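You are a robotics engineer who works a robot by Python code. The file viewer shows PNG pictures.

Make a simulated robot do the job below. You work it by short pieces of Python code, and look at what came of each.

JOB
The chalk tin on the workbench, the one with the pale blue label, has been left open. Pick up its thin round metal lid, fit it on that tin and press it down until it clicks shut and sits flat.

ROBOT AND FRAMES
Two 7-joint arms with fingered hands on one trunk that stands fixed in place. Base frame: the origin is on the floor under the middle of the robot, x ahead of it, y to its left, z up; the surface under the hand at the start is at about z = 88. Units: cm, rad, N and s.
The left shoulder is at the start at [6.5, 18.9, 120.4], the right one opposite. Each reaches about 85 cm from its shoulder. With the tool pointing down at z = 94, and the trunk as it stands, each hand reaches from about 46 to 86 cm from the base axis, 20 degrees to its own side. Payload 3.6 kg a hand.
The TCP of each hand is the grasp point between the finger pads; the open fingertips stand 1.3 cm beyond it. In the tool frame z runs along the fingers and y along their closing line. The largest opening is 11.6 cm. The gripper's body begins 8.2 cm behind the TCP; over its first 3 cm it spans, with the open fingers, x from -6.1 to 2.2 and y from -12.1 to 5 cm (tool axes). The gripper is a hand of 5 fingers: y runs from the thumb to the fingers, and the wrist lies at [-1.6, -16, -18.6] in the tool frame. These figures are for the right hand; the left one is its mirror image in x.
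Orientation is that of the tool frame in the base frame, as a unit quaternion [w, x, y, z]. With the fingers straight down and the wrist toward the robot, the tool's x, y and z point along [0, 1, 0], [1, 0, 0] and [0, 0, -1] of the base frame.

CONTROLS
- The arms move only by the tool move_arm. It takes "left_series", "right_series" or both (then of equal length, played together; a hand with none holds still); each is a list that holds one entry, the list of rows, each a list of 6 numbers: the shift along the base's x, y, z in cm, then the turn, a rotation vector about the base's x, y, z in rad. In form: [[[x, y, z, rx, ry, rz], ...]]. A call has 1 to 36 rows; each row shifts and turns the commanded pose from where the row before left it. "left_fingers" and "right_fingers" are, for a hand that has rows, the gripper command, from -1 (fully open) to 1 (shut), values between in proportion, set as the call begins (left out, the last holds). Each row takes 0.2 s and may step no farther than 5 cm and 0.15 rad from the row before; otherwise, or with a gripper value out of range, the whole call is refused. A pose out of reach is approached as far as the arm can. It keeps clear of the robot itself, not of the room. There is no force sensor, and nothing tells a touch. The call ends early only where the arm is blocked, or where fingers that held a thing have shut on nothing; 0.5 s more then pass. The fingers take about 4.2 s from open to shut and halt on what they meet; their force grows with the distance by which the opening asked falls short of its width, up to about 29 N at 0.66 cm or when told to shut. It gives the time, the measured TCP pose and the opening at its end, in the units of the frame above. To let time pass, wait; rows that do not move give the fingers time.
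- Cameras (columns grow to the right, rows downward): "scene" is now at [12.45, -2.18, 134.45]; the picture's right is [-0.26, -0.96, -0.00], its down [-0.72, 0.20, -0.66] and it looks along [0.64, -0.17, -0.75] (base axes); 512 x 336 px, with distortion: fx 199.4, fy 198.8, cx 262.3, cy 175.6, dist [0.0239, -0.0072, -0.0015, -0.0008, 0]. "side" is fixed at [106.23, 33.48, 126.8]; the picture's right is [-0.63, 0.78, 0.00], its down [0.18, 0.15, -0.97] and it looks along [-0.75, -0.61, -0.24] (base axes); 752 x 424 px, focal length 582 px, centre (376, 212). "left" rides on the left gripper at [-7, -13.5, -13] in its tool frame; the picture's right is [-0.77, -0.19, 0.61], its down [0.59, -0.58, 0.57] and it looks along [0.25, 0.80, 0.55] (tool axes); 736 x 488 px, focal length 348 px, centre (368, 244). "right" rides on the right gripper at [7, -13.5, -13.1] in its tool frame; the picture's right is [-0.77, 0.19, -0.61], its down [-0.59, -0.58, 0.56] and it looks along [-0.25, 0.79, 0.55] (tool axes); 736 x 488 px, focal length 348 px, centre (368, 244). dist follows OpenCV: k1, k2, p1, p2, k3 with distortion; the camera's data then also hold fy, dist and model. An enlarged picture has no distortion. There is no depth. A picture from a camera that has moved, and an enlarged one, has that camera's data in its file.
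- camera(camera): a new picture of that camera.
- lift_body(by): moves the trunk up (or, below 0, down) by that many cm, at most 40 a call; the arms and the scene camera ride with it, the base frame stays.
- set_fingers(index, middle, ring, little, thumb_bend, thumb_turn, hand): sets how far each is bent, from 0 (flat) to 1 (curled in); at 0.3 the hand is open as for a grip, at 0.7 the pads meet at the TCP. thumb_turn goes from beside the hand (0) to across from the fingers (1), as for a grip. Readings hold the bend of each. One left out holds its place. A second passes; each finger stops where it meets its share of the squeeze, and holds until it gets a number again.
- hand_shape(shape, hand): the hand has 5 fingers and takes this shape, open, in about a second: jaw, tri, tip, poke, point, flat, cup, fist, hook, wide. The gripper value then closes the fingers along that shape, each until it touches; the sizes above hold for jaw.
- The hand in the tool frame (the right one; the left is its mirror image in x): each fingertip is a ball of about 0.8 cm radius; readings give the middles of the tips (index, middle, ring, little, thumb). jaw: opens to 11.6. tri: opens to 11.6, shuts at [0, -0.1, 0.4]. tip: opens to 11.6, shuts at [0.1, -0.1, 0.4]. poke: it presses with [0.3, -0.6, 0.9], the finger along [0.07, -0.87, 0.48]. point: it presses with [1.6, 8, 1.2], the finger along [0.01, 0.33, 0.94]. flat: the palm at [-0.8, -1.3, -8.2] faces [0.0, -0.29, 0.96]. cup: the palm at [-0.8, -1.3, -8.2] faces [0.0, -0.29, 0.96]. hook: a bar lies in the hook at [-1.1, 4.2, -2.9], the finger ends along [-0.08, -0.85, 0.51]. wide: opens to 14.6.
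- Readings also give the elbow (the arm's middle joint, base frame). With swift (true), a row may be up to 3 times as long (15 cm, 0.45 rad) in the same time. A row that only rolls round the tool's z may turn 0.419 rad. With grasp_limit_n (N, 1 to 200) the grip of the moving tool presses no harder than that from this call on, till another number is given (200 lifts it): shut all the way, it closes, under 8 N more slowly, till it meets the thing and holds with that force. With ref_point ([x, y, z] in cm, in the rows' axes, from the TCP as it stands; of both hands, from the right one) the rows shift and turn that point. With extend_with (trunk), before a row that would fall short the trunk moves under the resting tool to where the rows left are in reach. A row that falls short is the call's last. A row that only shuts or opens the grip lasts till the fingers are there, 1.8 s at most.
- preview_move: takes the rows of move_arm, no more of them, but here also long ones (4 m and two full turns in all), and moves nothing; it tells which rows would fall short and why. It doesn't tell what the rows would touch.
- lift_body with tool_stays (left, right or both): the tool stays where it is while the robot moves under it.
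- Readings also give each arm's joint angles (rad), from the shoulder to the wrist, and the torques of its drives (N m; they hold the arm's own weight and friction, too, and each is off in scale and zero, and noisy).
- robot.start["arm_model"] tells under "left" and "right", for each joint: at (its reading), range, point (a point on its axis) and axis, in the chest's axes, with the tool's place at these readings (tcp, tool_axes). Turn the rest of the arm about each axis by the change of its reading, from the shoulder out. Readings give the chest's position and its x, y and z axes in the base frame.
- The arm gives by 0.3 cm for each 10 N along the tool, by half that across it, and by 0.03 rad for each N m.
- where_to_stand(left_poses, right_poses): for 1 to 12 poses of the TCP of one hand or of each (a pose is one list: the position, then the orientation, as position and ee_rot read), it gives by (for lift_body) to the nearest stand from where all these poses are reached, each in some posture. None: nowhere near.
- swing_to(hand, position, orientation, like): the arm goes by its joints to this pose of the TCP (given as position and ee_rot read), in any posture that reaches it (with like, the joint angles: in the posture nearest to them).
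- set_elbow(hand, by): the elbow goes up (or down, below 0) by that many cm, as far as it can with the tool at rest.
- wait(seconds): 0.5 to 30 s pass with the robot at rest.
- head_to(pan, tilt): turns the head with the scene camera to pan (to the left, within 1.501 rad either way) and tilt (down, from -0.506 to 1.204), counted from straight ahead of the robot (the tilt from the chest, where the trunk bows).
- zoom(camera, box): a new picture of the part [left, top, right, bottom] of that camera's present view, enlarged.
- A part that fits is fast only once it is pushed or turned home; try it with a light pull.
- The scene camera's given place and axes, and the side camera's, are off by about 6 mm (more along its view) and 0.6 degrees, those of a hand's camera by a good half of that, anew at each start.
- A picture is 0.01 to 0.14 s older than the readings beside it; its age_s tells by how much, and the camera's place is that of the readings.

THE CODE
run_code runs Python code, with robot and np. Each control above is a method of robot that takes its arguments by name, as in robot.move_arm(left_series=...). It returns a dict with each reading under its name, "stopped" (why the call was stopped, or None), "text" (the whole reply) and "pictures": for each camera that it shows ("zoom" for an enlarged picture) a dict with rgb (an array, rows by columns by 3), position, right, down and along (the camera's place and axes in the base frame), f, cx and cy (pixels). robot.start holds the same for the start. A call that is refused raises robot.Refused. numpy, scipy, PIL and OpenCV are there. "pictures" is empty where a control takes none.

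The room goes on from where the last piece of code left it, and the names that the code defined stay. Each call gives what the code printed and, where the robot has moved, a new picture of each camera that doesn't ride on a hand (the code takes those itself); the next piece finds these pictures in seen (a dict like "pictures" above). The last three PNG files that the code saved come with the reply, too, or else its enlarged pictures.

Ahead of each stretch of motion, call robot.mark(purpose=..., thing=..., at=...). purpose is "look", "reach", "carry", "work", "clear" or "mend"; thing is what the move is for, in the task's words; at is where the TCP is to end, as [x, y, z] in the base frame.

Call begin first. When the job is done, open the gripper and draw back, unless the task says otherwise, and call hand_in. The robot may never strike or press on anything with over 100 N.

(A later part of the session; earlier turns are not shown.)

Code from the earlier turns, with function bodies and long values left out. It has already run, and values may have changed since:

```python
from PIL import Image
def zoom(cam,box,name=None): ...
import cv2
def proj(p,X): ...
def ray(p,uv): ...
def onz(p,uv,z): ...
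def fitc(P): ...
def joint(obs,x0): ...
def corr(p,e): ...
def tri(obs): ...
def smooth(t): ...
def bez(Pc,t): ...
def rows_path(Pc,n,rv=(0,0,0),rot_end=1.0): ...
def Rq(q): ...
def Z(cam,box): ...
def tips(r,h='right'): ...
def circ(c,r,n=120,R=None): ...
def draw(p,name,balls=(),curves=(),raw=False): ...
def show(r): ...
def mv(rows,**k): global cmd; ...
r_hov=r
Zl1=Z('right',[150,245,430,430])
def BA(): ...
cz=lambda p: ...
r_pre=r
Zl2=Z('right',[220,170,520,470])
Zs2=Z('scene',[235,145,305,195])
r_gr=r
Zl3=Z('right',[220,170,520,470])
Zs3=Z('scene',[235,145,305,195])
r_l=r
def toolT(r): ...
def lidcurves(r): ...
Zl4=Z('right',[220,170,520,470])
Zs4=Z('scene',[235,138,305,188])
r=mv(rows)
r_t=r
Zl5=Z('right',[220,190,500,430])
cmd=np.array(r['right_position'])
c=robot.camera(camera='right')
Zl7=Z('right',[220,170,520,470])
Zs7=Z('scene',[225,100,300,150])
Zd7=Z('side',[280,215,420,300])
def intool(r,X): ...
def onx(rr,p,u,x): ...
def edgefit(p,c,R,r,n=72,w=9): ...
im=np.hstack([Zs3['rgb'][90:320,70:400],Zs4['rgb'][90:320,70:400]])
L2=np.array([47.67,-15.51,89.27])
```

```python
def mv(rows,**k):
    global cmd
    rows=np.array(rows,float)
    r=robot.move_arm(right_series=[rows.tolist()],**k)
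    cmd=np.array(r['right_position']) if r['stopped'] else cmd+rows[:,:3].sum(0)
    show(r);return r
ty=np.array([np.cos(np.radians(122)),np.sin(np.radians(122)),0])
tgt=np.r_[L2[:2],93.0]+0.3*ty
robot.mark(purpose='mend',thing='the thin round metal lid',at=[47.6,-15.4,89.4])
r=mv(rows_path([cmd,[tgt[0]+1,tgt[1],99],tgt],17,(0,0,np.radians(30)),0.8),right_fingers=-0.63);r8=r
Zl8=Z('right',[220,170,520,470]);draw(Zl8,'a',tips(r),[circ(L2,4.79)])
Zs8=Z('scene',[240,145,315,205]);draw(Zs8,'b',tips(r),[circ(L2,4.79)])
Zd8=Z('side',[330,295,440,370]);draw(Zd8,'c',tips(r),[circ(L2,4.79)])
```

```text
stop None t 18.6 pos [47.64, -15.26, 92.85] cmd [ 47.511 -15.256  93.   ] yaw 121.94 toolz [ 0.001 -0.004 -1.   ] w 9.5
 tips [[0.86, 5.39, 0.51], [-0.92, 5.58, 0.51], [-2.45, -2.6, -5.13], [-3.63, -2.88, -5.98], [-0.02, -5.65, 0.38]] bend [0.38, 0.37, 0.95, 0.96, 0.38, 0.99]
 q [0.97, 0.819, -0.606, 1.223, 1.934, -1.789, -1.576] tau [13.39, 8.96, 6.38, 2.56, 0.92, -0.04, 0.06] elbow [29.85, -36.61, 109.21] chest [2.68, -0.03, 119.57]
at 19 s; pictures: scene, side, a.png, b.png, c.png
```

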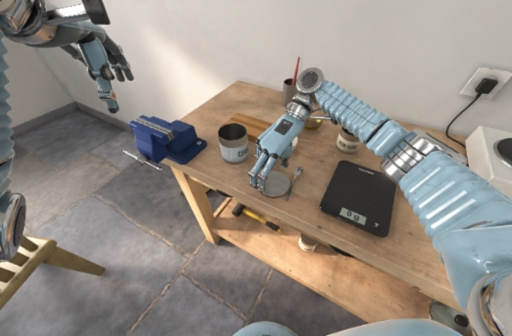

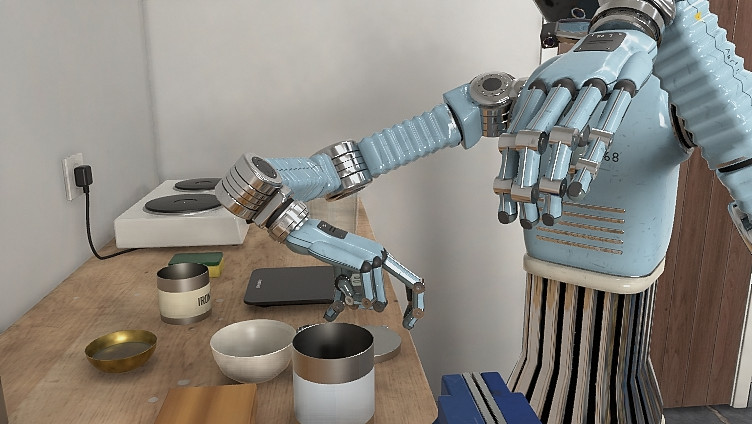

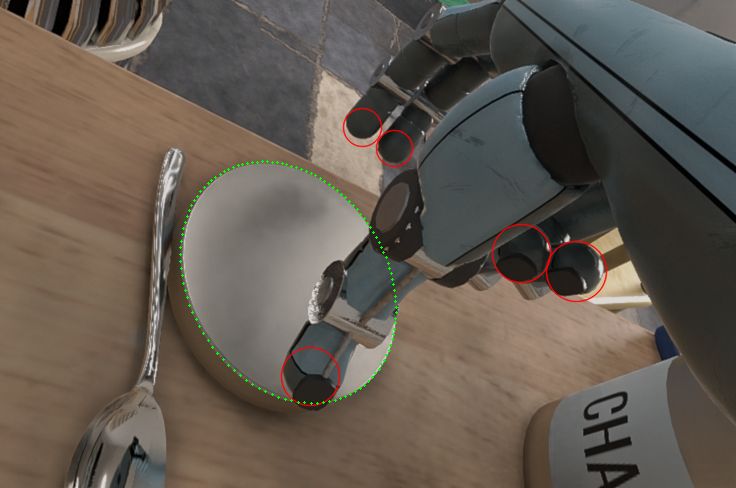

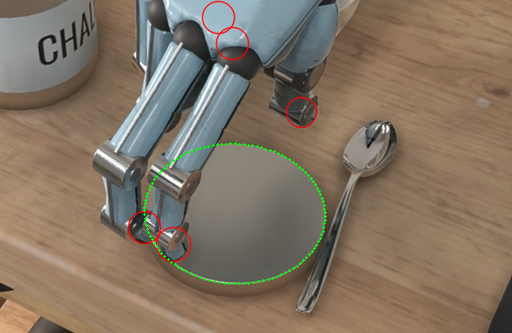

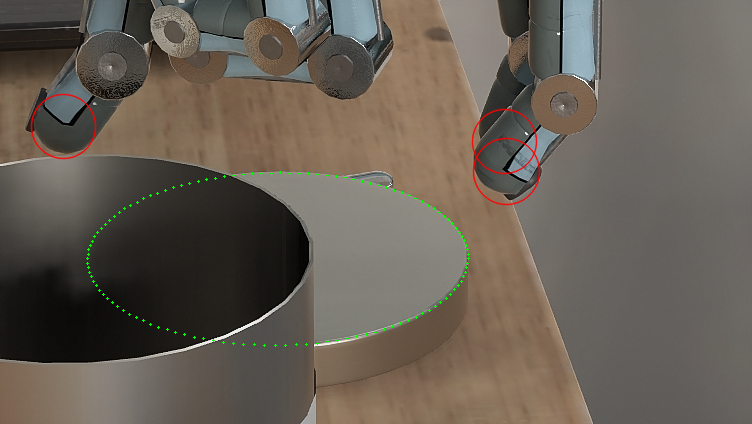

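```python
ax=np.array([ty[1],-ty[0],0])
tgt=np.r_[L2[:2],89.47]+0.45*ty
d=tgt-np.array(r['right_position'])
robot.mark(purpose='mend',thing='the thin round metal lid',at=tgt.tolist())
r=mv(rows_path([np.zeros(3),[d[0],d[1],-0.5],d],9,0.025*ax,0.6),right_fingers=-0.87,grasp_limit_n=6);r9=r;print(tips(r))
Zl9=Z('right',[220,170,520,470]);draw(Zl9,'a',tips(r),[circ(L2,4.79)])
Zs9=Z('scene',[240,150,315,210]);draw(Zs9,'b',tips(r),[circ(L2,4.79)])
Zd9=Z('side',[315,305,440,380]);draw(Zd9,'c',tips(r),[circ(L2,4.79)])
```

```text
stop None t 20.7 pos [47.41, -15.16, 89.47] cmd [ 47.303 -15.124  89.62 ] yaw 122.05 toolz [-0.015  0.016 -1.   ] w 10.81
 tips [[0.92, 6.04, 0.46], [-0.93, 6.18, 0.53], [-2.45, -2.6, -5.13], [-3.63, -2.88, -5.98], [0.04, -6.22, 0.4]] bend [0.33, 0.33, 0.95, 0.96, 0.33, 0.98]
 q [0.934, 0.777, -0.618, 1.157, 1.906, -1.772, -1.653] tau [13.46, 9.26, 6.03, 2.42, 0.93, -0.14, 0.02] elbow [29.53, -35.61, 107.35] chest [2.69, -0.03, 119.57]
[[ 43.419 -10.522  89.147]
 [ 44.912  -9.421  89.072]
 [ 50.943 -16.148  94.532]
 [ 52.105 -15.773  95.37 ]
 [ 50.67  -20.446  88.934]]
at 21 s; pictures: scene, side, a.png, b.png, c.png
```

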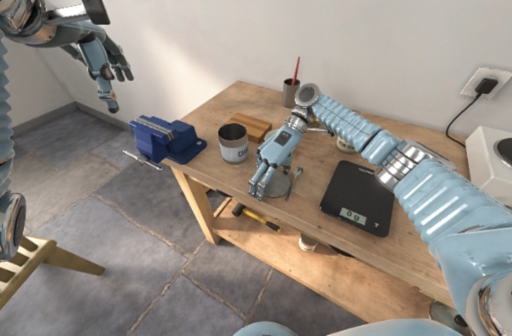

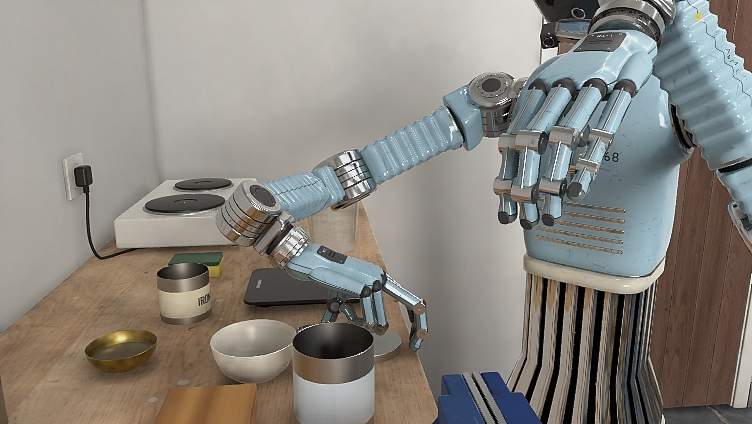

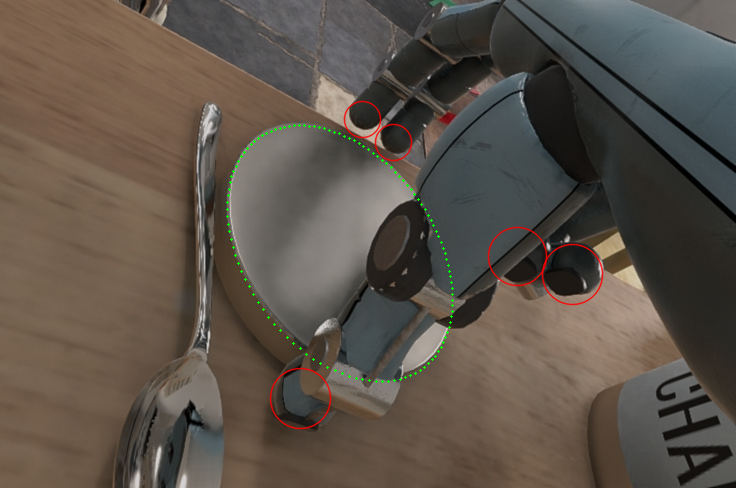

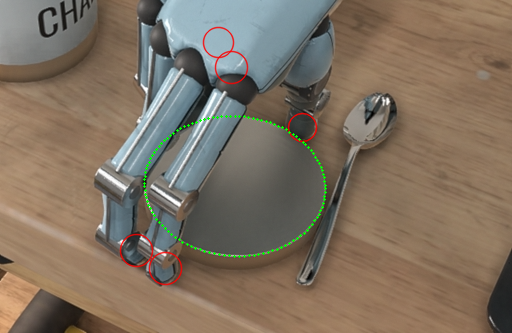

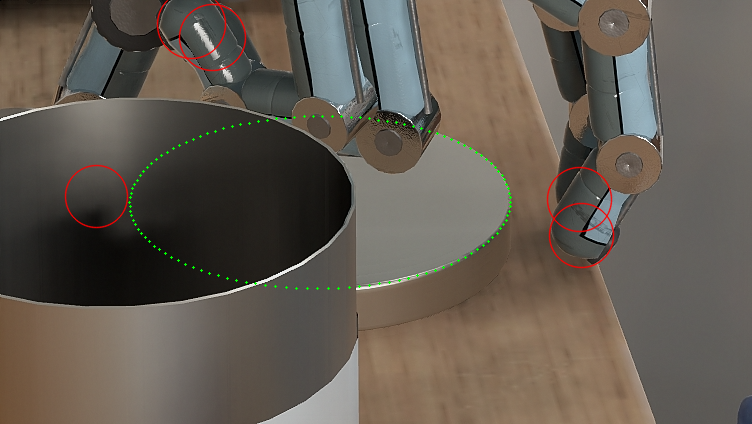

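```python
r=mv([list(0.1*ty+[0,0,-0.1])+[0,0,0]]);print(tips(r))
r=robot.set_fingers(index=0.52,middle=0.52,hand='right');show(r);r10=r;print(tips(r));print(r['text'][-300:])
Zl10=Z('right',[220,170,520,470]);draw(Zl10,'a',tips(r),[circ(L2,4.79)])
Zs10=Z('scene',[240,150,315,210]);draw(Zs10,'b',tips(r),[circ(L2,4.79)])
Zd10=Z('side',[360,315,440,375]);draw(Zd10,'c')
```

```text
stop None t 21.2 pos [47.33, -14.99, 89.34] cmd [ 47.25  -15.039  89.52 ] yaw 122.05 toolz [-0.013  0.017 -1.   ] w 10.81
 tips [[0.92, 6.04, 0.46], [-0.93, 6.18, 0.53], [-2.45, -2.6, -5.13], [-3.63, -2.88, -5.98], [0.04, -6.22, 0.4]] bend [0.33, 0.33, 0.95, 0.96, 0.33, 0.98]
 q [0.93, 0.777, -0.618, 1.161, 1.904, -1.77, -1.653] tau [13.72, 8.66, 5.85, 2.41, 0.95, -0.16, 0.0] elbow [29.52, -35.96, 107.32] chest [2.69, -0.03, 119.57]
[[ 43.34  -10.352  89.012]
 [ 44.833  -9.25   88.941]
 [ 50.854 -15.98   94.408]
 [ 52.014 -15.606  95.249]
 [ 50.59  -20.275  88.807]]
stop None t 22.5 pos [47.31, -15.13, 89.46] cmd [ 47.25  -15.039  89.52 ] yaw 122.05 toolz [-0.016  0.018 -1.   ] w 9.83
 tips [[1.0, 5.0, 0.68], [-0.87, 5.1, 0.73], [-2.45, -2.6, -5.13], [-3.63, -2.88, -5.98], [-0.04, -6.41, 0.45]] bend [0.41, 0.4, 0.95, 0.96, 0.37, 0.98]
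 q [0.93, 0.777, -0.616, 1.159, 1.906, -1.77, -1.653] tau [13.52, 9.09, 5.74, 2.01, 0.61, -0.09, 0.04] elbow [29.38, -35.59, 106.98] chest [2.67, -0.02, 119.58]
[[ 43.8   -11.411  88.903]
 [ 45.331 -10.333  88.849]
 [ 50.846 -16.127  94.518]
 [ 52.008 -15.754  95.357]
 [ 50.737 -20.532  88.857]]

right_joint torques: [13.52, 9.09, 5.74, 2.01, 0.61, -0.09, 0.04]
right_elbow: [29.38, -35.59, 106.98]
trunk travel left (down, up): [-38.9, 37.3]
chest position: [2.67, -0.02, 119.58]
chest axes: [[0.9962, 0.0001, -0.0869], [-0.0001, 1.0, 0.0], [0.0869, 0.0, 0.9962]]
head pan, tilt: [-0.267, 0.85]
at 22 s; pictures: scene, side, a.png, b.png, c.png
```

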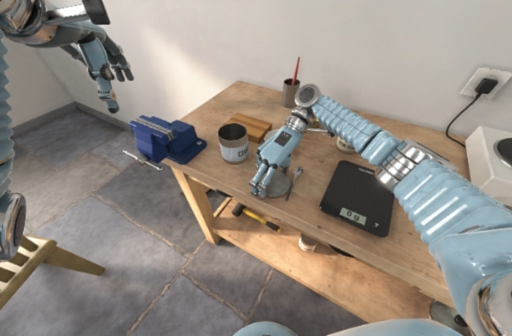

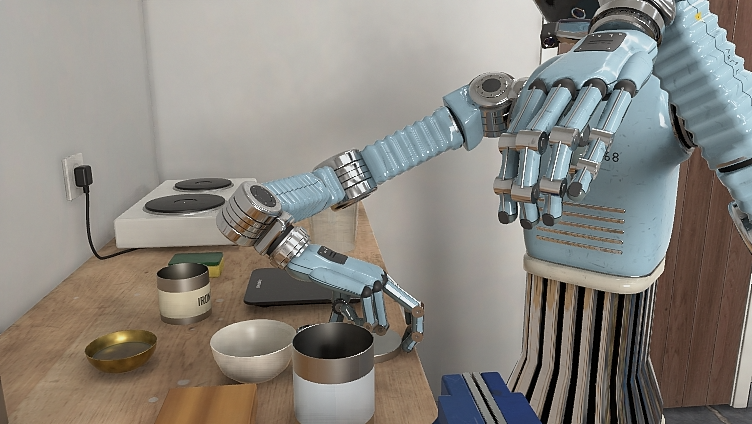

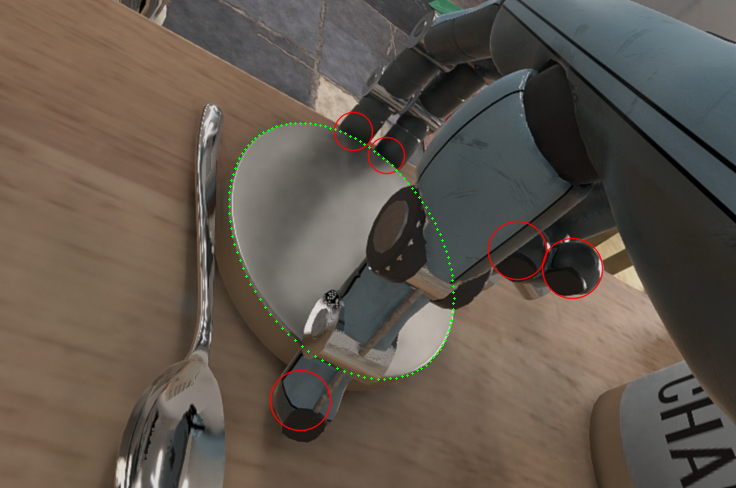

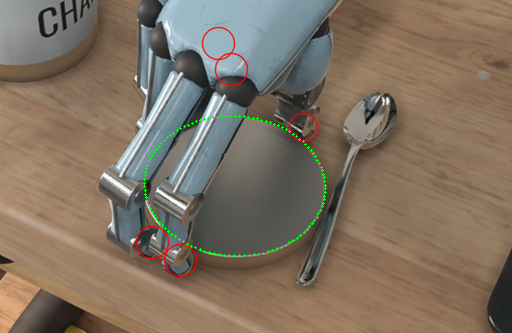

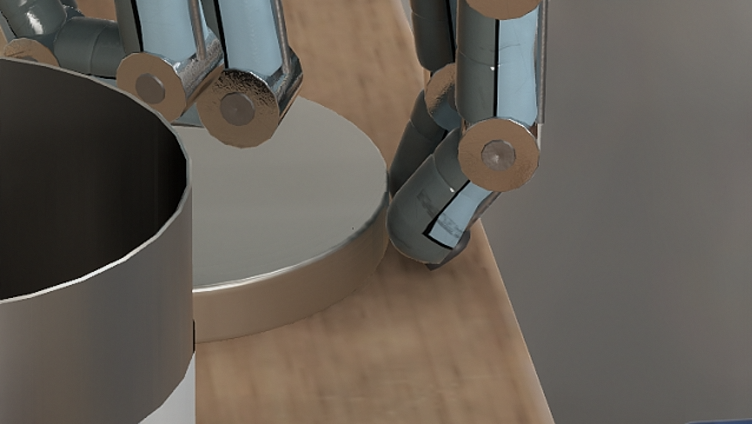

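```python
robot.mark(purpose='mend',thing='the thin round metal lid',at=[47.1,-14.7,89.45])
r=robot.set_fingers(thumb_bend=0.30,hand='right');show(r);r11=r;print(tips(r))
Zl11=Z('right',[220,170,520,470]);draw(Zl11,'a',tips(r),[circ(L2,4.79)])
Zd11=Z('side',[315,290,440,375]);draw(Zd11,'c',tips(r),[circ(L2,4.79)])
```

```text
stop None t 23.4 pos [47.33, -15.17, 89.46] cmd [ 47.25  -15.039  89.52 ] yaw 122.05 toolz [-0.016  0.018 -1.   ] w 10.67
 tips [[1.0, 5.0, 0.68], [-0.87, 5.1, 0.73], [-2.45, -2.6, -5.13], [-3.63, -2.88, -5.98], [-0.13, -7.08, 0.22]] bend [0.41, 0.4, 0.95, 0.96, 0.36, 0.98]
 q [0.932, 0.777, -0.618, 1.157, 1.906, -1.772, -1.655] tau [12.65, 8.31, 5.19, 2.27, 0.75, -0.08, 0.02] elbow [29.25, -35.75, 107.4] chest [2.68, -0.03, 119.58]
[[ 43.82  -11.451  88.903]
 [ 45.351 -10.373  88.849]
 [ 50.866 -16.167  94.518]
 [ 52.028 -15.794  95.357]
 [ 51.192 -21.096  89.07 ]]
at 23 s; pictures: scene, side, a.png, c.png
```

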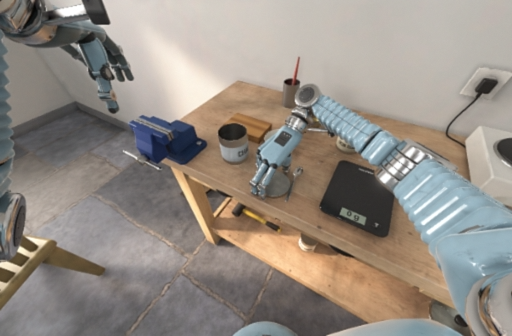

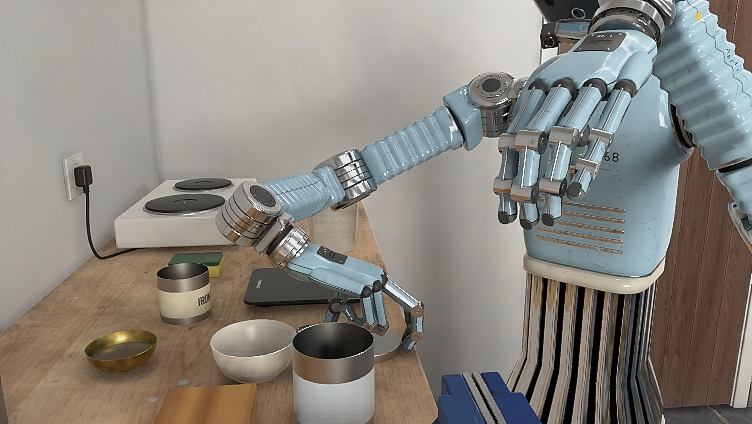

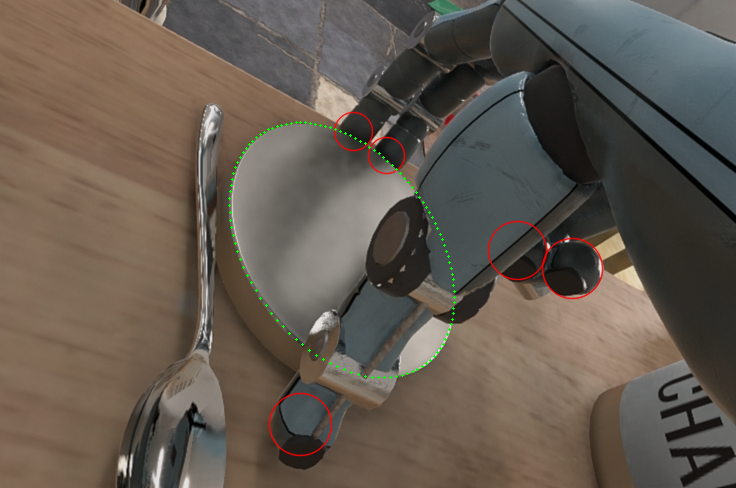

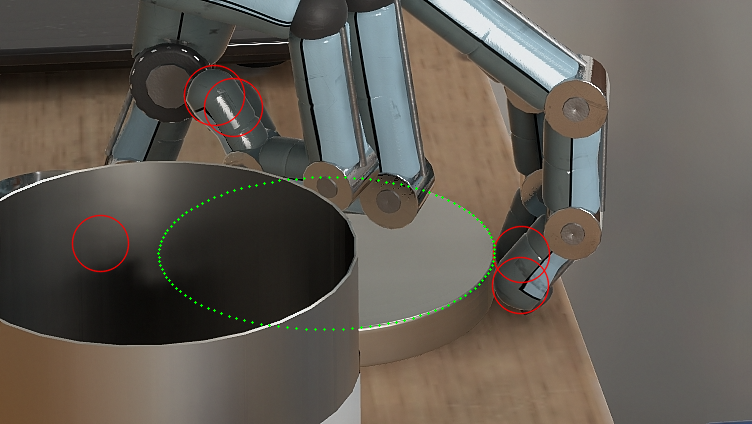

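```python
import time
ims=[]
for i in range(3):
    z=robot.zoom(camera='right',box=[220,170,520,470]);ims.append(z['pictures']['zoom']['rgb'][160:488,240:520]);time.sleep(0.4)
row1=np.hstack([p['rgb'][160:488,240:520] for p in (Zl2,Zl3,Zl4,Zl7,Zl8)])
row2=np.hstack([p['rgb'][160:488,240:520] for p in (Zl9,Zl10,Zl11)]+ims[1:])
Image.fromarray(np.clip(np.vstack([row1,row2])*1.6,0,255).astype('uint8')).save('a.png')
```

```text
at 23 s; pictures: a.png
```

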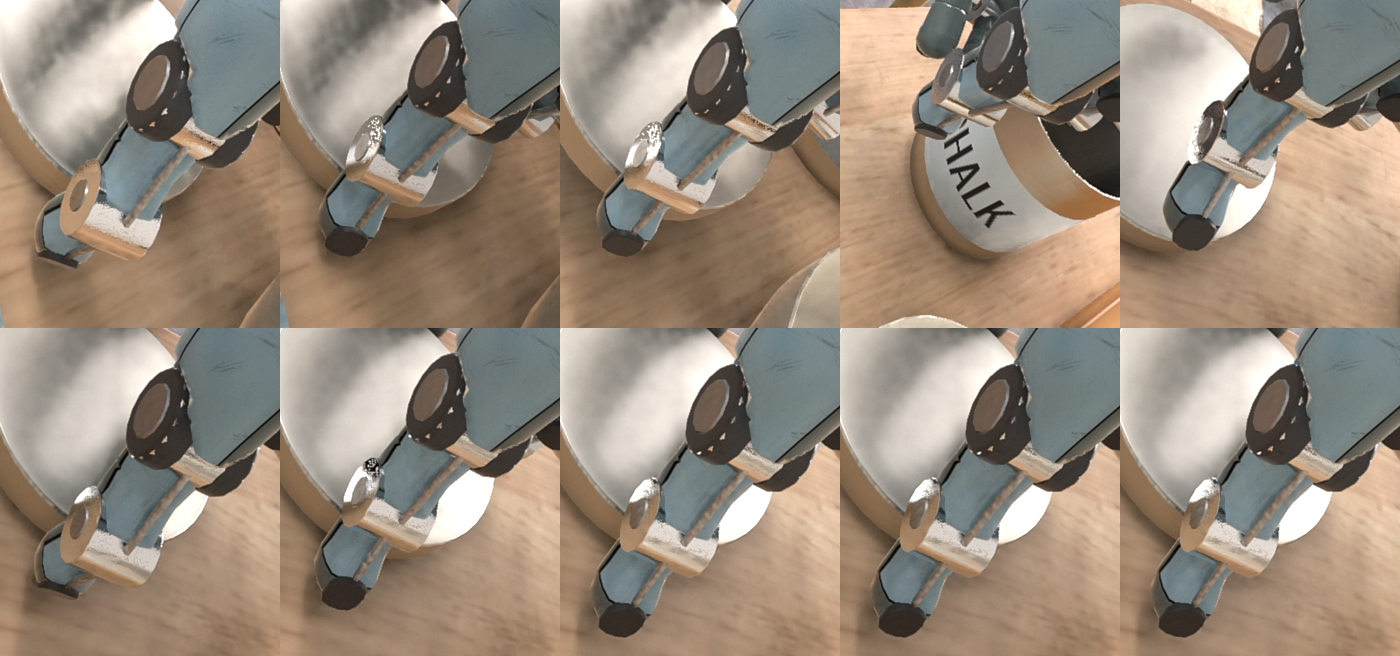

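```python
r=robot.set_fingers(index=0.22,middle=0.22,hand='right');show(r);r12=r;print(tips(r))
Zl12=Z('right',[220,170,520,470]);draw(Zl12,'a',tips(r),[circ(L2,4.79)])
Zd12=Z('side',[325,290,450,375]);draw(Zd12,'c',tips(r),[circ(L2,4.79)])
```

```text
stop None t 24.7 pos [47.34, -15.07, 89.43] cmd [ 47.25  -15.039  89.52 ] yaw 122.05 toolz [-0.013  0.015 -1.   ] w 12.12
 tips [[0.9, 6.23, 0.5], [-1.01, 6.33, 0.48], [-2.45, -2.6, -5.13], [-3.63, -2.88, -5.98], [-0.09, -7.32, 0.25]] bend [0.32, 0.31, 0.95, 0.96, 0.36, 0.98]
 q [0.93, 0.777, -0.618, 1.161, 1.904, -1.77, -1.653] tau [13.63, 10.02, 6.35, 2.4, 0.98, -0.17, 0.08] elbow [29.8, -35.58, 107.2] chest [2.69, -0.03, 119.57]
[[ 43.266 -10.26   89.054]
 [ 44.832  -9.162  89.071]
 [ 50.861 -16.051  94.502]
 [ 52.02  -15.675  95.343]
 [ 51.296 -21.222  89.037]]
at 25 s; pictures: scene, side, a.png, c.png
```

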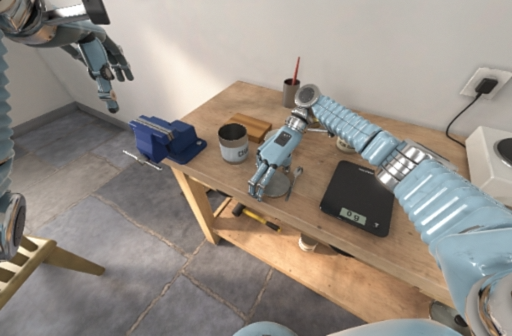

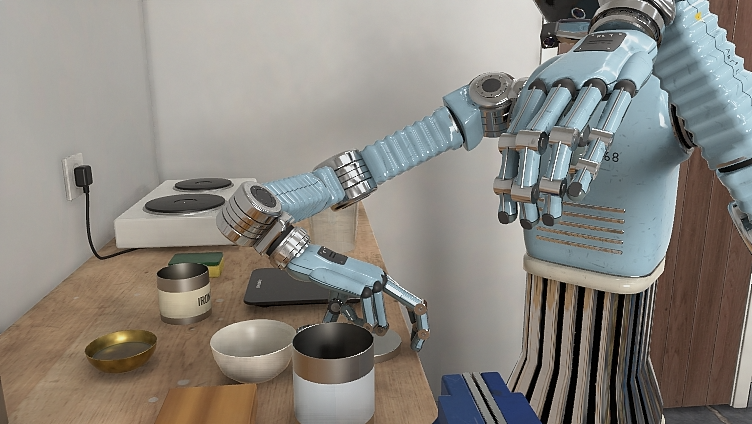

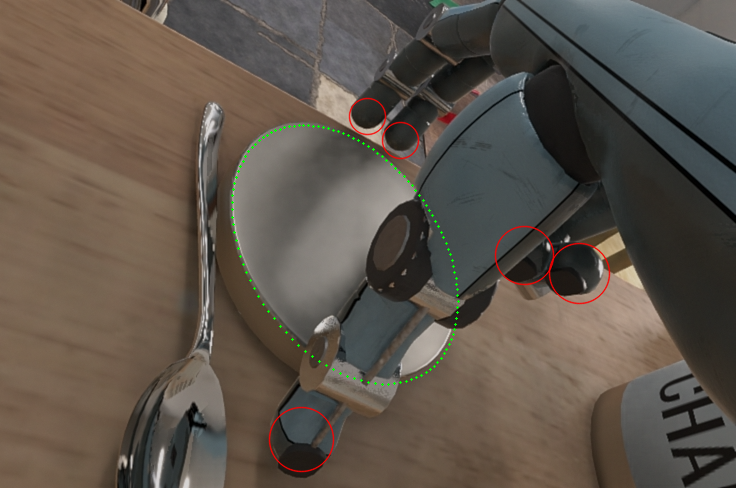

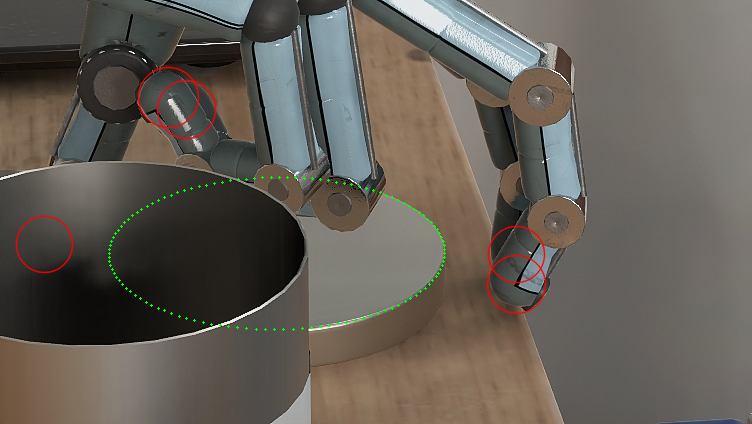

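```python
r=robot.set_fingers(index=0.22,middle=0.22,thumb_bend=0.40,hand='right');show(r);r13=r;print(tips(r))
Zl13=Z('right',[220,170,520,470]);draw(Zl13,'a',tips(r),[circ(L2,4.79)])
Zd13=Z('side',[325,290,450,375]);draw(Zd13,'c',tips(r),[circ(L2,4.79)])
```

```text
stop None t 26.0 pos [47.34, -15.08, 89.43] cmd [ 47.25  -15.039  89.52 ] yaw 122.05 toolz [-0.013  0.015 -1.   ] w 12.72
 tips [[0.93, 7.57, -0.08], [-0.99, 7.51, 0.2], [-2.45, -2.6, -5.13], [-3.63, -2.88, -5.98], [-0.06, -6.53, 0.37]] bend [0.25, 0.26, 0.95, 0.96, 0.29, 0.98]
 q [0.93, 0.777, -0.618, 1.161, 1.904, -1.77, -1.653] tau [13.54, 9.52, 6.26, 2.14, 0.98, -0.16, 0.07] elbow [29.8, -35.58, 107.2] chest [2.69, -0.03, 119.57]
[[ 42.537  -9.159  89.66 ]
 [ 44.192  -8.187  89.374]
 [ 50.861 -16.061  94.502]
 [ 52.02  -15.685  95.343]
 [ 50.85  -20.576  88.933]]
at 26 s; pictures: scene, side, a.png, c.png
```

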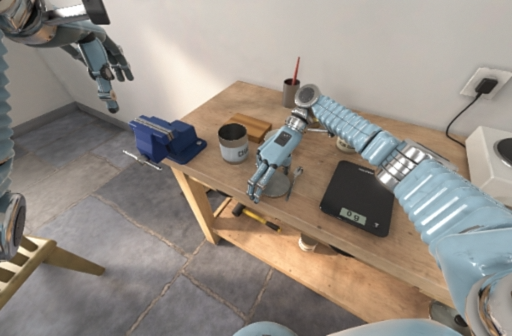

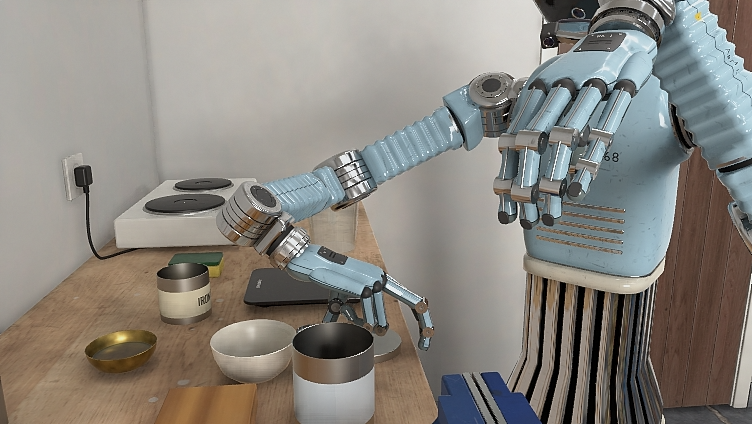

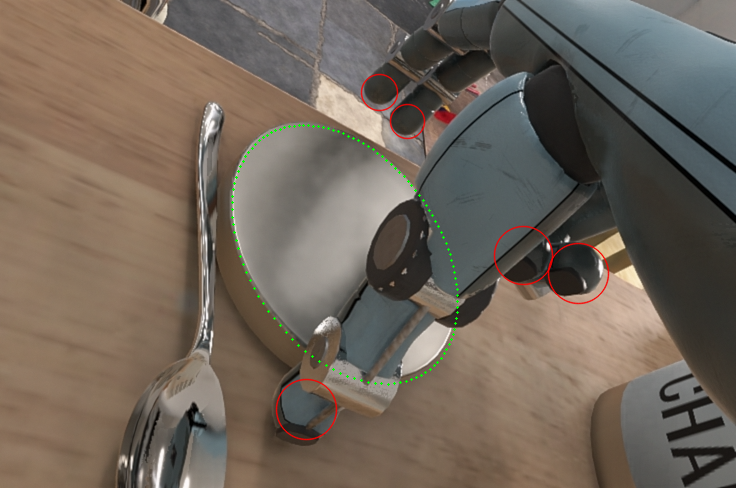

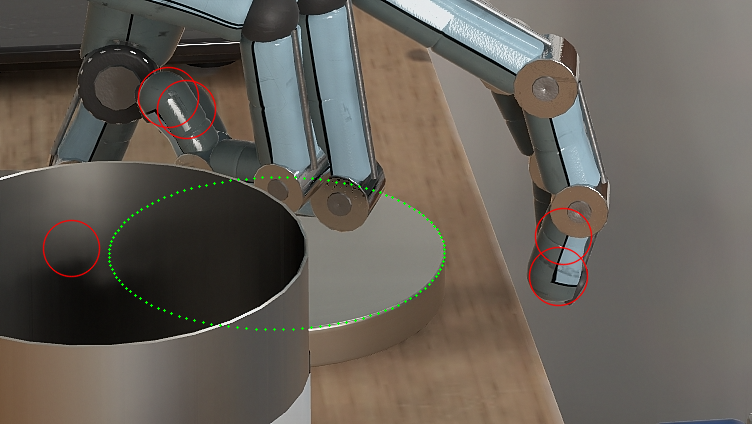

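```python
robot.mark(purpose='mend',thing='the thin round metal lid',at=[47.35,-15.08,89.2])
r=mv(rows_path([np.zeros(3),[0,0,-0.23]],4,-0.075*ax));r14=r;print(tips(r))
Zl14=Z('right',[220,170,520,470]);draw(Zl14,'a',tips(r),[circ(L2,4.79)])
Zs14=Z('scene',[235,150,310,210]);draw(Zs14,'b',tips(r),[circ(L2,4.79)])
Zd14=Z('side',[325,290,450,375]);draw(Zd14,'c',tips(r),[circ(L2,4.79)])
```

```text
stop None t 27.3 pos [47.39, -15.12, 89.26] cmd [ 47.25  -15.039  89.29 ] yaw 121.94 toolz [ 0.028 -0.046 -0.999] w 12.84
 tips [[1.05, 8.06, -0.23], [-1.0, 8.21, 0.19], [-2.45, -2.6, -5.13], [-3.63, -2.88, -5.98], [0.0, -6.27, 0.49]] bend [0.22, 0.23, 0.95, 0.96, 0.25, 0.98]
 q [0.927, 0.796, -0.63, 1.239, 1.857, -1.735, -1.609] tau [13.83, 9.97, 6.33, 2.11, 0.99, -0.12, 0.03] elbow [29.31, -36.26, 107.44] chest [2.69, -0.03, 119.57]
[[ 42.235  -8.835  89.057]
 [ 43.907  -7.643  88.627]
 [ 50.7   -15.791  94.52 ]
 [ 51.826 -15.364  95.383]
 [ 50.716 -20.456  89.108]]
at 27 s; pictures: scene, side, a.png, b.png, c.png
```

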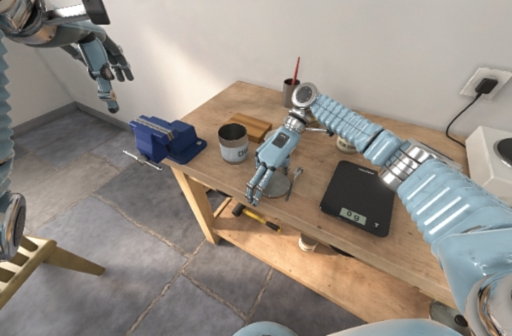

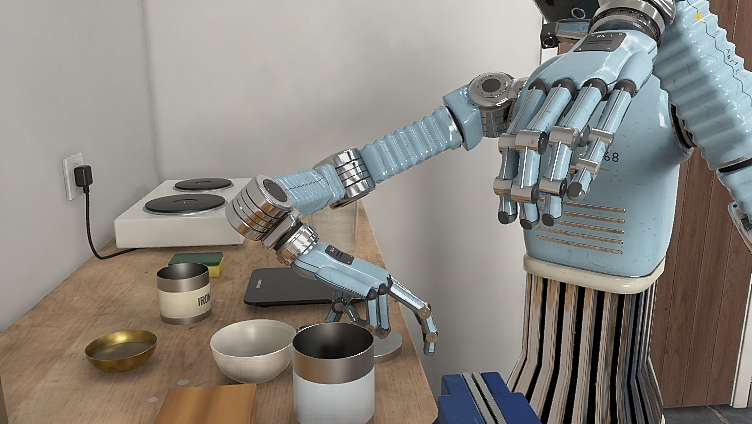

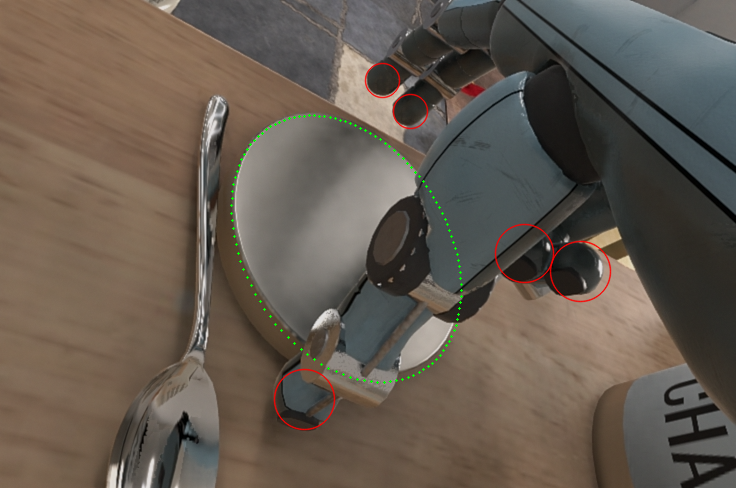

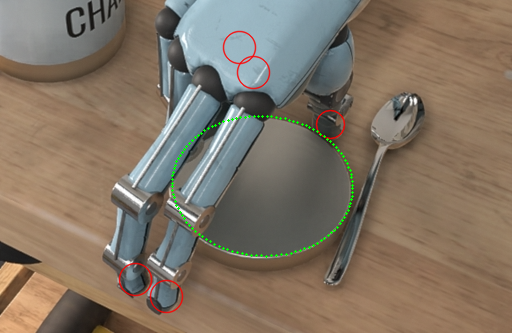

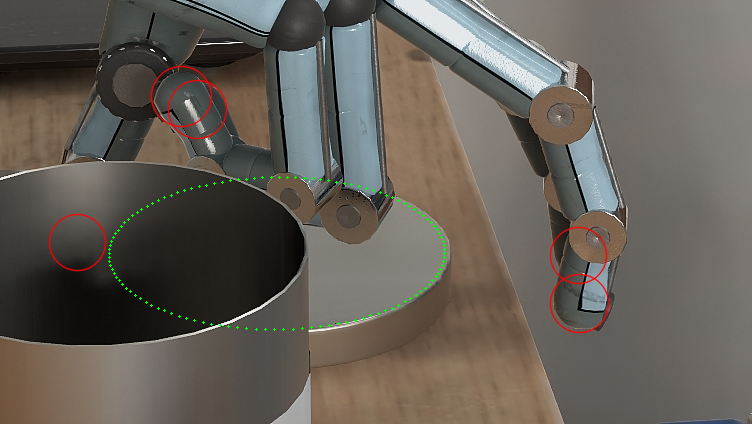

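```python
r=robot.set_fingers(thumb_bend=0.52,hand='right');show(r);print(tips(r))
r=robot.wait(seconds=1.0);show(r);r15=r;print(tips(r))
Zl15=Z('right',[220,170,520,470]);draw(Zl15,'a',tips(r),[circ(L2,4.79)])
Zs15=Z('scene',[235,150,310,210]);draw(Zs15,'b',tips(r),[circ(L2,4.79)])
Zd15=Z('side',[325,290,450,375]);draw(Zd15,'c',tips(r),[circ(L2,4.79)])
```

```text
stop None t 28.3 pos [47.39, -15.13, 89.26] cmd [ 47.25  -15.039  89.29 ] yaw 122.05 toolz [ 0.025 -0.045 -0.999] w 12.7
 tips [[1.05, 8.06, -0.23], [-0.95, 8.56, 0.17], [-2.45, -2.6, -5.13], [-3.63, -2.88, -5.98], [0.03, -6.07, 0.59]] bend [0.22, 0.22, 0.95, 0.96, 0.36, 0.98]
 q [0.927, 0.796, -0.63, 1.237, 1.859, -1.735, -1.609] tau [13.58, 9.13, 6.05, 2.51, 0.92, -0.09, 0.04] elbow [29.31, -36.26, 107.44] chest [2.69, -0.03, 119.57]
[[ 42.223  -8.854  89.078]
 [ 43.663  -7.388  88.649]
 [ 50.715 -15.801  94.511]
 [ 51.842 -15.374  95.372]
 [ 50.597 -20.31   88.983]]
stop None t 29.3 pos [47.39, -15.12, 89.26] cmd [ 47.25  -15.039  89.29 ] yaw 122.05 toolz [ 0.025 -0.045 -0.999] w 12.47
 tips [[1.05, 8.06, -0.23], [-0.95, 8.56, 0.17], [-2.45, -2.6, -5.13], [-3.63, -2.88, -5.98], [0.03, -5.79, 0.66]] bend [0.22, 0.22, 0.95, 0.96, 0.3, 0.98]
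 q [0.927, 0.796, -0.63, 1.237, 1.859, -1.735, -1.609] tau [13.46, 9.37, 6.35, 2.27, 0.95, -0.06, 0.02] elbow [29.31, -36.26, 107.44] chest [2.69, -0.03, 119.57]
[[ 42.223  -8.844  89.078]
 [ 43.663  -7.378  88.649]
 [ 50.715 -15.791  94.511]
 [ 51.842 -15.364  95.372]
 [ 50.45  -20.066  88.898]]
at 29 s; pictures: scene, side, a.png, b.png, c.png
```

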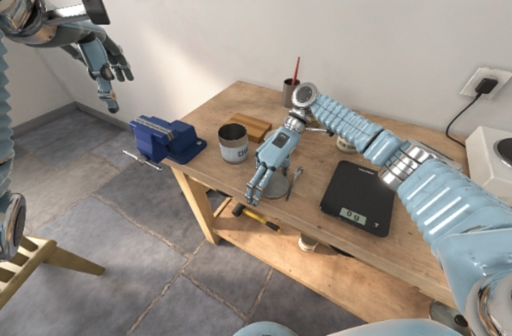

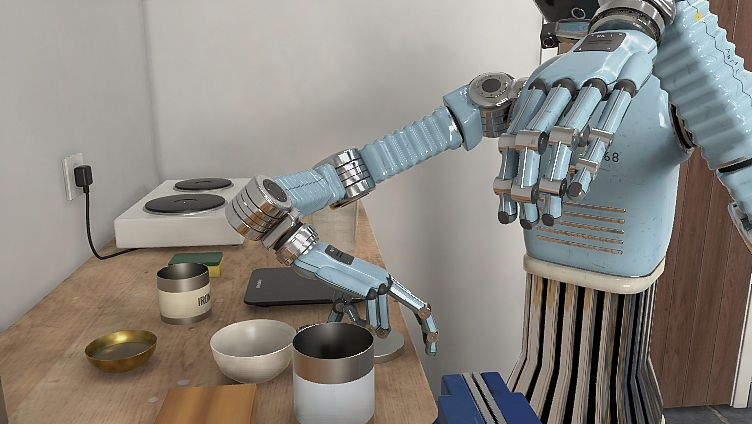

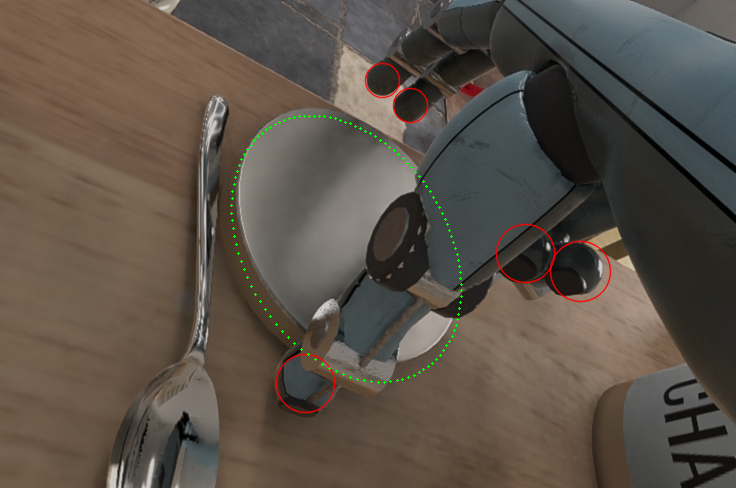

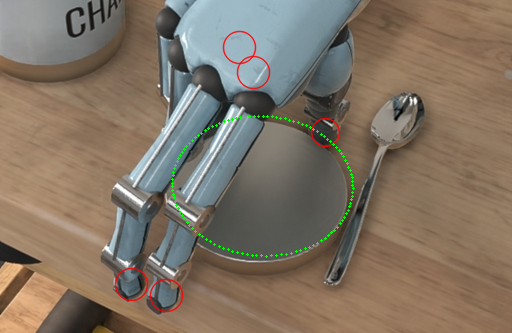

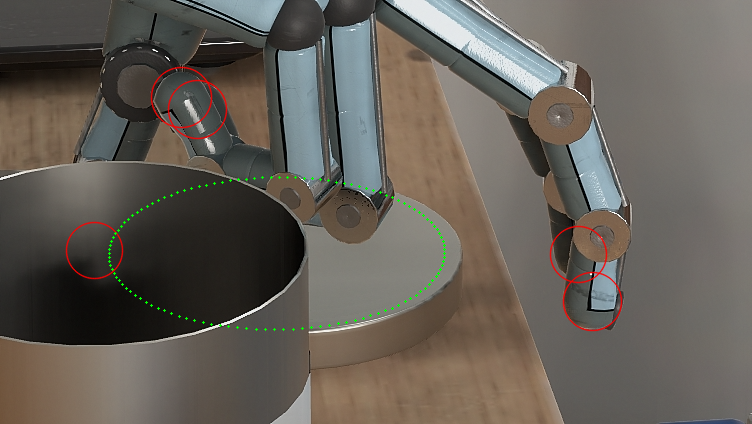

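```python
r=mv([[0,0,0.06,0,0,0]]+[[0]*6]*9,grasp_limit_n=9);r16=r;print(tips(r))
Zl16=Z('right',[220,170,520,470]);draw(Zl16,'a',tips(r),[circ(L2,4.79)])
Zs16=Z('scene',[235,150,310,210]);draw(Zs16,'b',tips(r),[circ(L2,4.79)])
Zd16=Z('side',[325,290,450,375]);draw(Zd16,'c',tips(r),[circ(L2,4.79)])
```

```text
stop None t 31.9 pos [47.36, -15.09, 89.31] cmd [ 47.25  -15.039  89.35 ] yaw 122.05 toolz [ 0.025 -0.045 -0.999] w 11.89
 tips [[1.05, 8.06, -0.23], [-0.95, 8.56, 0.17], [-2.45, -2.6, -5.13], [-3.63, -2.88, -5.98], [0.09, -5.18, 0.53]] bend [0.22, 0.22, 0.95, 0.96, 0.16, 0.98]
 q [0.925, 0.796, -0.628, 1.241, 1.859, -1.735, -1.607] tau [13.64, 9.48, 6.44, 2.46, 0.96, -0.11, 0.07] elbow [29.31, -36.26, 107.44] chest [2.69, -0.03, 119.57]
[[ 42.193  -8.814  89.128]
 [ 43.633  -7.348  88.699]
 [ 50.685 -15.761  94.561]
 [ 51.812 -15.334  95.422]
 [ 50.042 -19.546  89.047]]
at 32 s; pictures: scene, side, a.png, b.png, c.png
```

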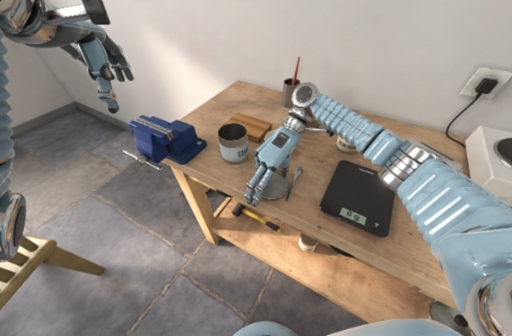

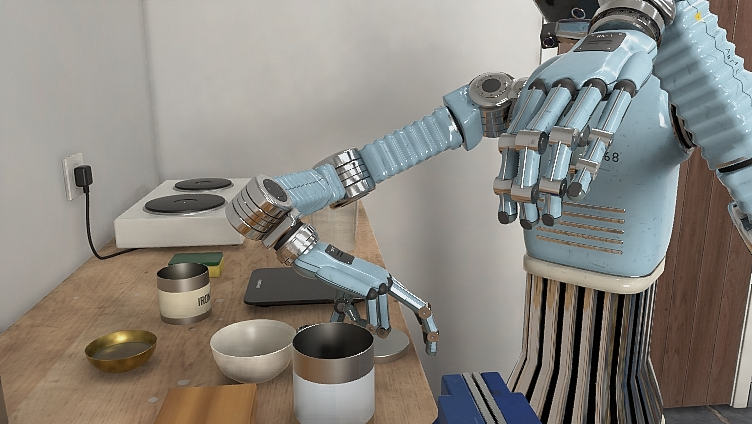

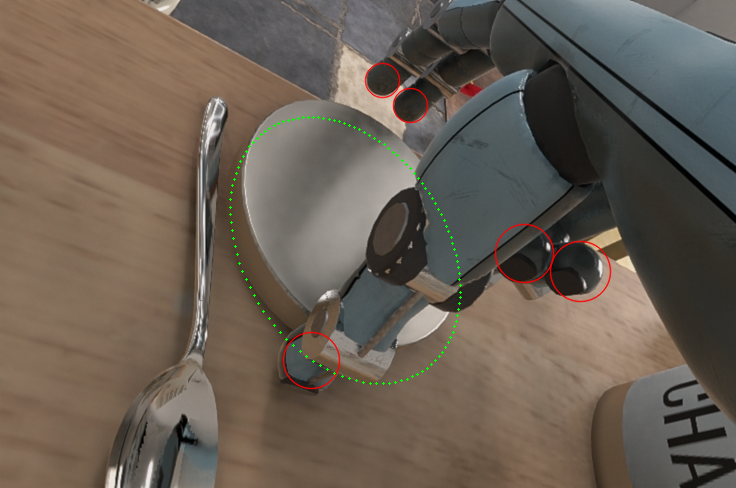

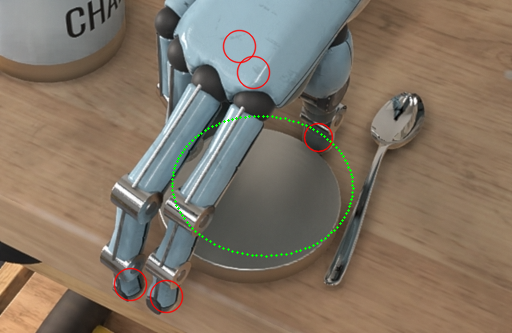

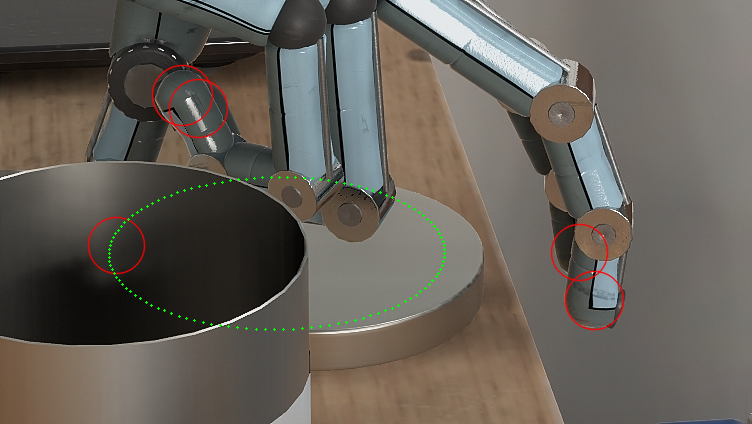

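```python
r=robot.wait(seconds=4.0);show(r);r17=r;print(tips(r))
Zl17=Z('right',[220,170,520,470]);draw(Zl17,'a',tips(r))
Zs17=Z('scene',[235,150,310,210]);draw(Zs17,'b',tips(r))
Zd17=Z('side',[325,290,450,375]);draw(Zd17,'c',tips(r))
```

```text
stop None t 35.9 pos [47.36, -15.09, 89.31] cmd [ 47.25  -15.039  89.35 ] yaw 122.05 toolz [ 0.025 -0.045 -0.999] w 11.71
 tips [[1.05, 8.06, -0.23], [-0.95, 8.56, 0.17], [-2.45, -2.6, -5.13], [-3.63, -2.88, -5.98], [0.07, -5.07, 0.6]] bend [0.22, 0.22, 0.95, 0.96, 0.07, 0.98]
 q [0.925, 0.796, -0.628, 1.241, 1.859, -1.735, -1.607] tau [13.48, 9.3, 6.18, 2.34, 0.93, -0.07, 0.08] elbow [29.31, -36.26, 107.44] chest [2.69, -0.03, 119.57]
[[ 42.193  -8.814  89.128]
 [ 43.633  -7.348  88.699]
 [ 50.685 -15.761  94.561]
 [ 51.812 -15.334  95.422]
 [ 50.003 -19.445  88.971]]
at 36 s; pictures: scene, side, a.png, b.png, c.png
```

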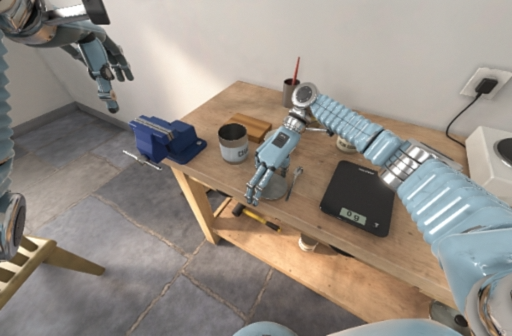

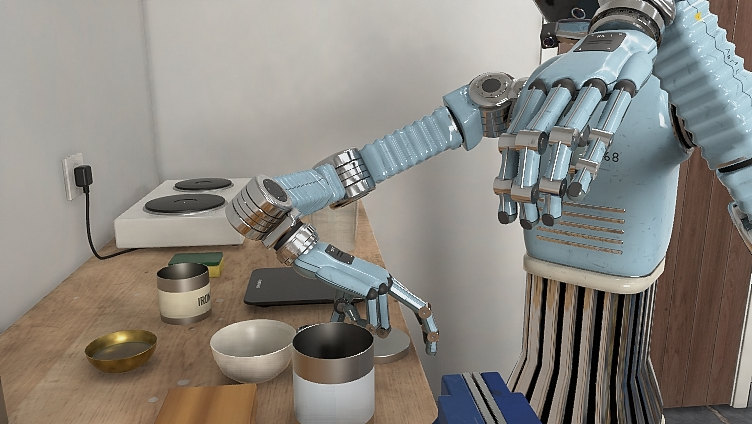

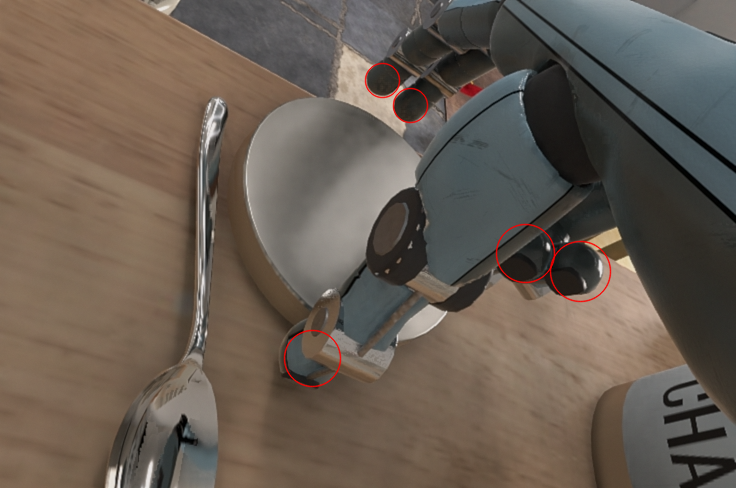

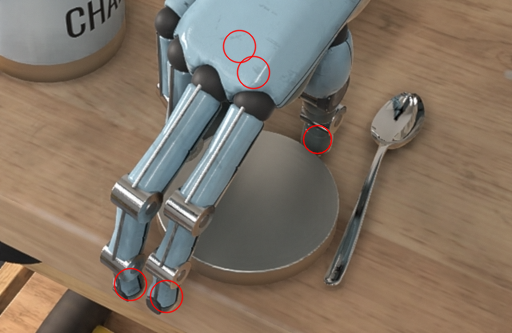

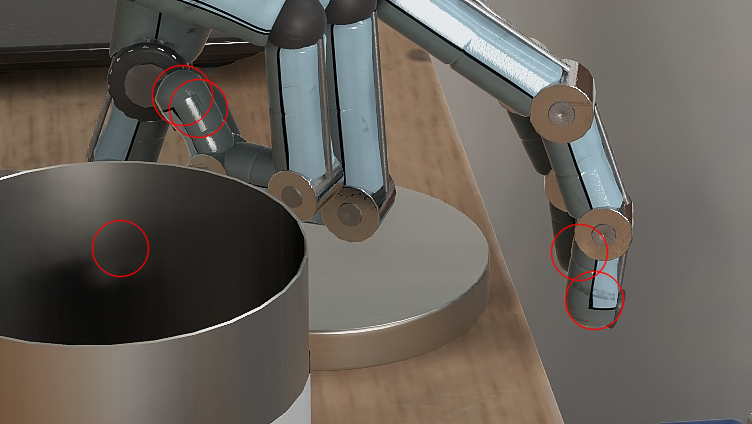

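```python
r=robot.set_fingers(thumb_bend=0.63,index=0.28,middle=0.28,hand='right');show(r);r18=r;print(tips(r))
Zl18=Z('right',[220,170,520,470]);draw(Zl18,'a',tips(r))
Zs18=Z('scene',[235,150,310,210]);draw(Zs18,'b',tips(r))
Zd18=Z('side',[325,290,450,375]);draw(Zd18,'c',tips(r))
```

```text
stop None t 37.2 pos [47.39, -15.0, 89.27] cmd [ 47.25  -15.039  89.35 ] yaw 121.94 toolz [ 0.028 -0.046 -0.999] w 9.92
 tips [[0.91, 6.98, 0.36], [-1.0, 7.52, 0.43], [-2.45, -2.6, -5.13], [-3.63, -2.88, -5.98], [0.16, -4.37, 0.87]] bend [0.28, 0.26, 0.95, 0.96, 0.36, 0.98]
 q [0.927, 0.798, -0.628, 1.243, 1.857, -1.735, -1.604] tau [12.72, 9.16, 5.56, 2.38, 0.84, -0.07, 0.05] elbow [29.46, -36.19, 107.48] chest [2.68, -0.03, 119.58]
[[ 42.941  -9.583  88.536]
 [ 44.278  -8.119  88.435]
 [ 50.7   -15.671  94.53 ]
 [ 51.826 -15.244  95.393]
 [ 49.587 -18.828  88.637]]
at 37 s; pictures: scene, side, a.png, b.png, c.png
```

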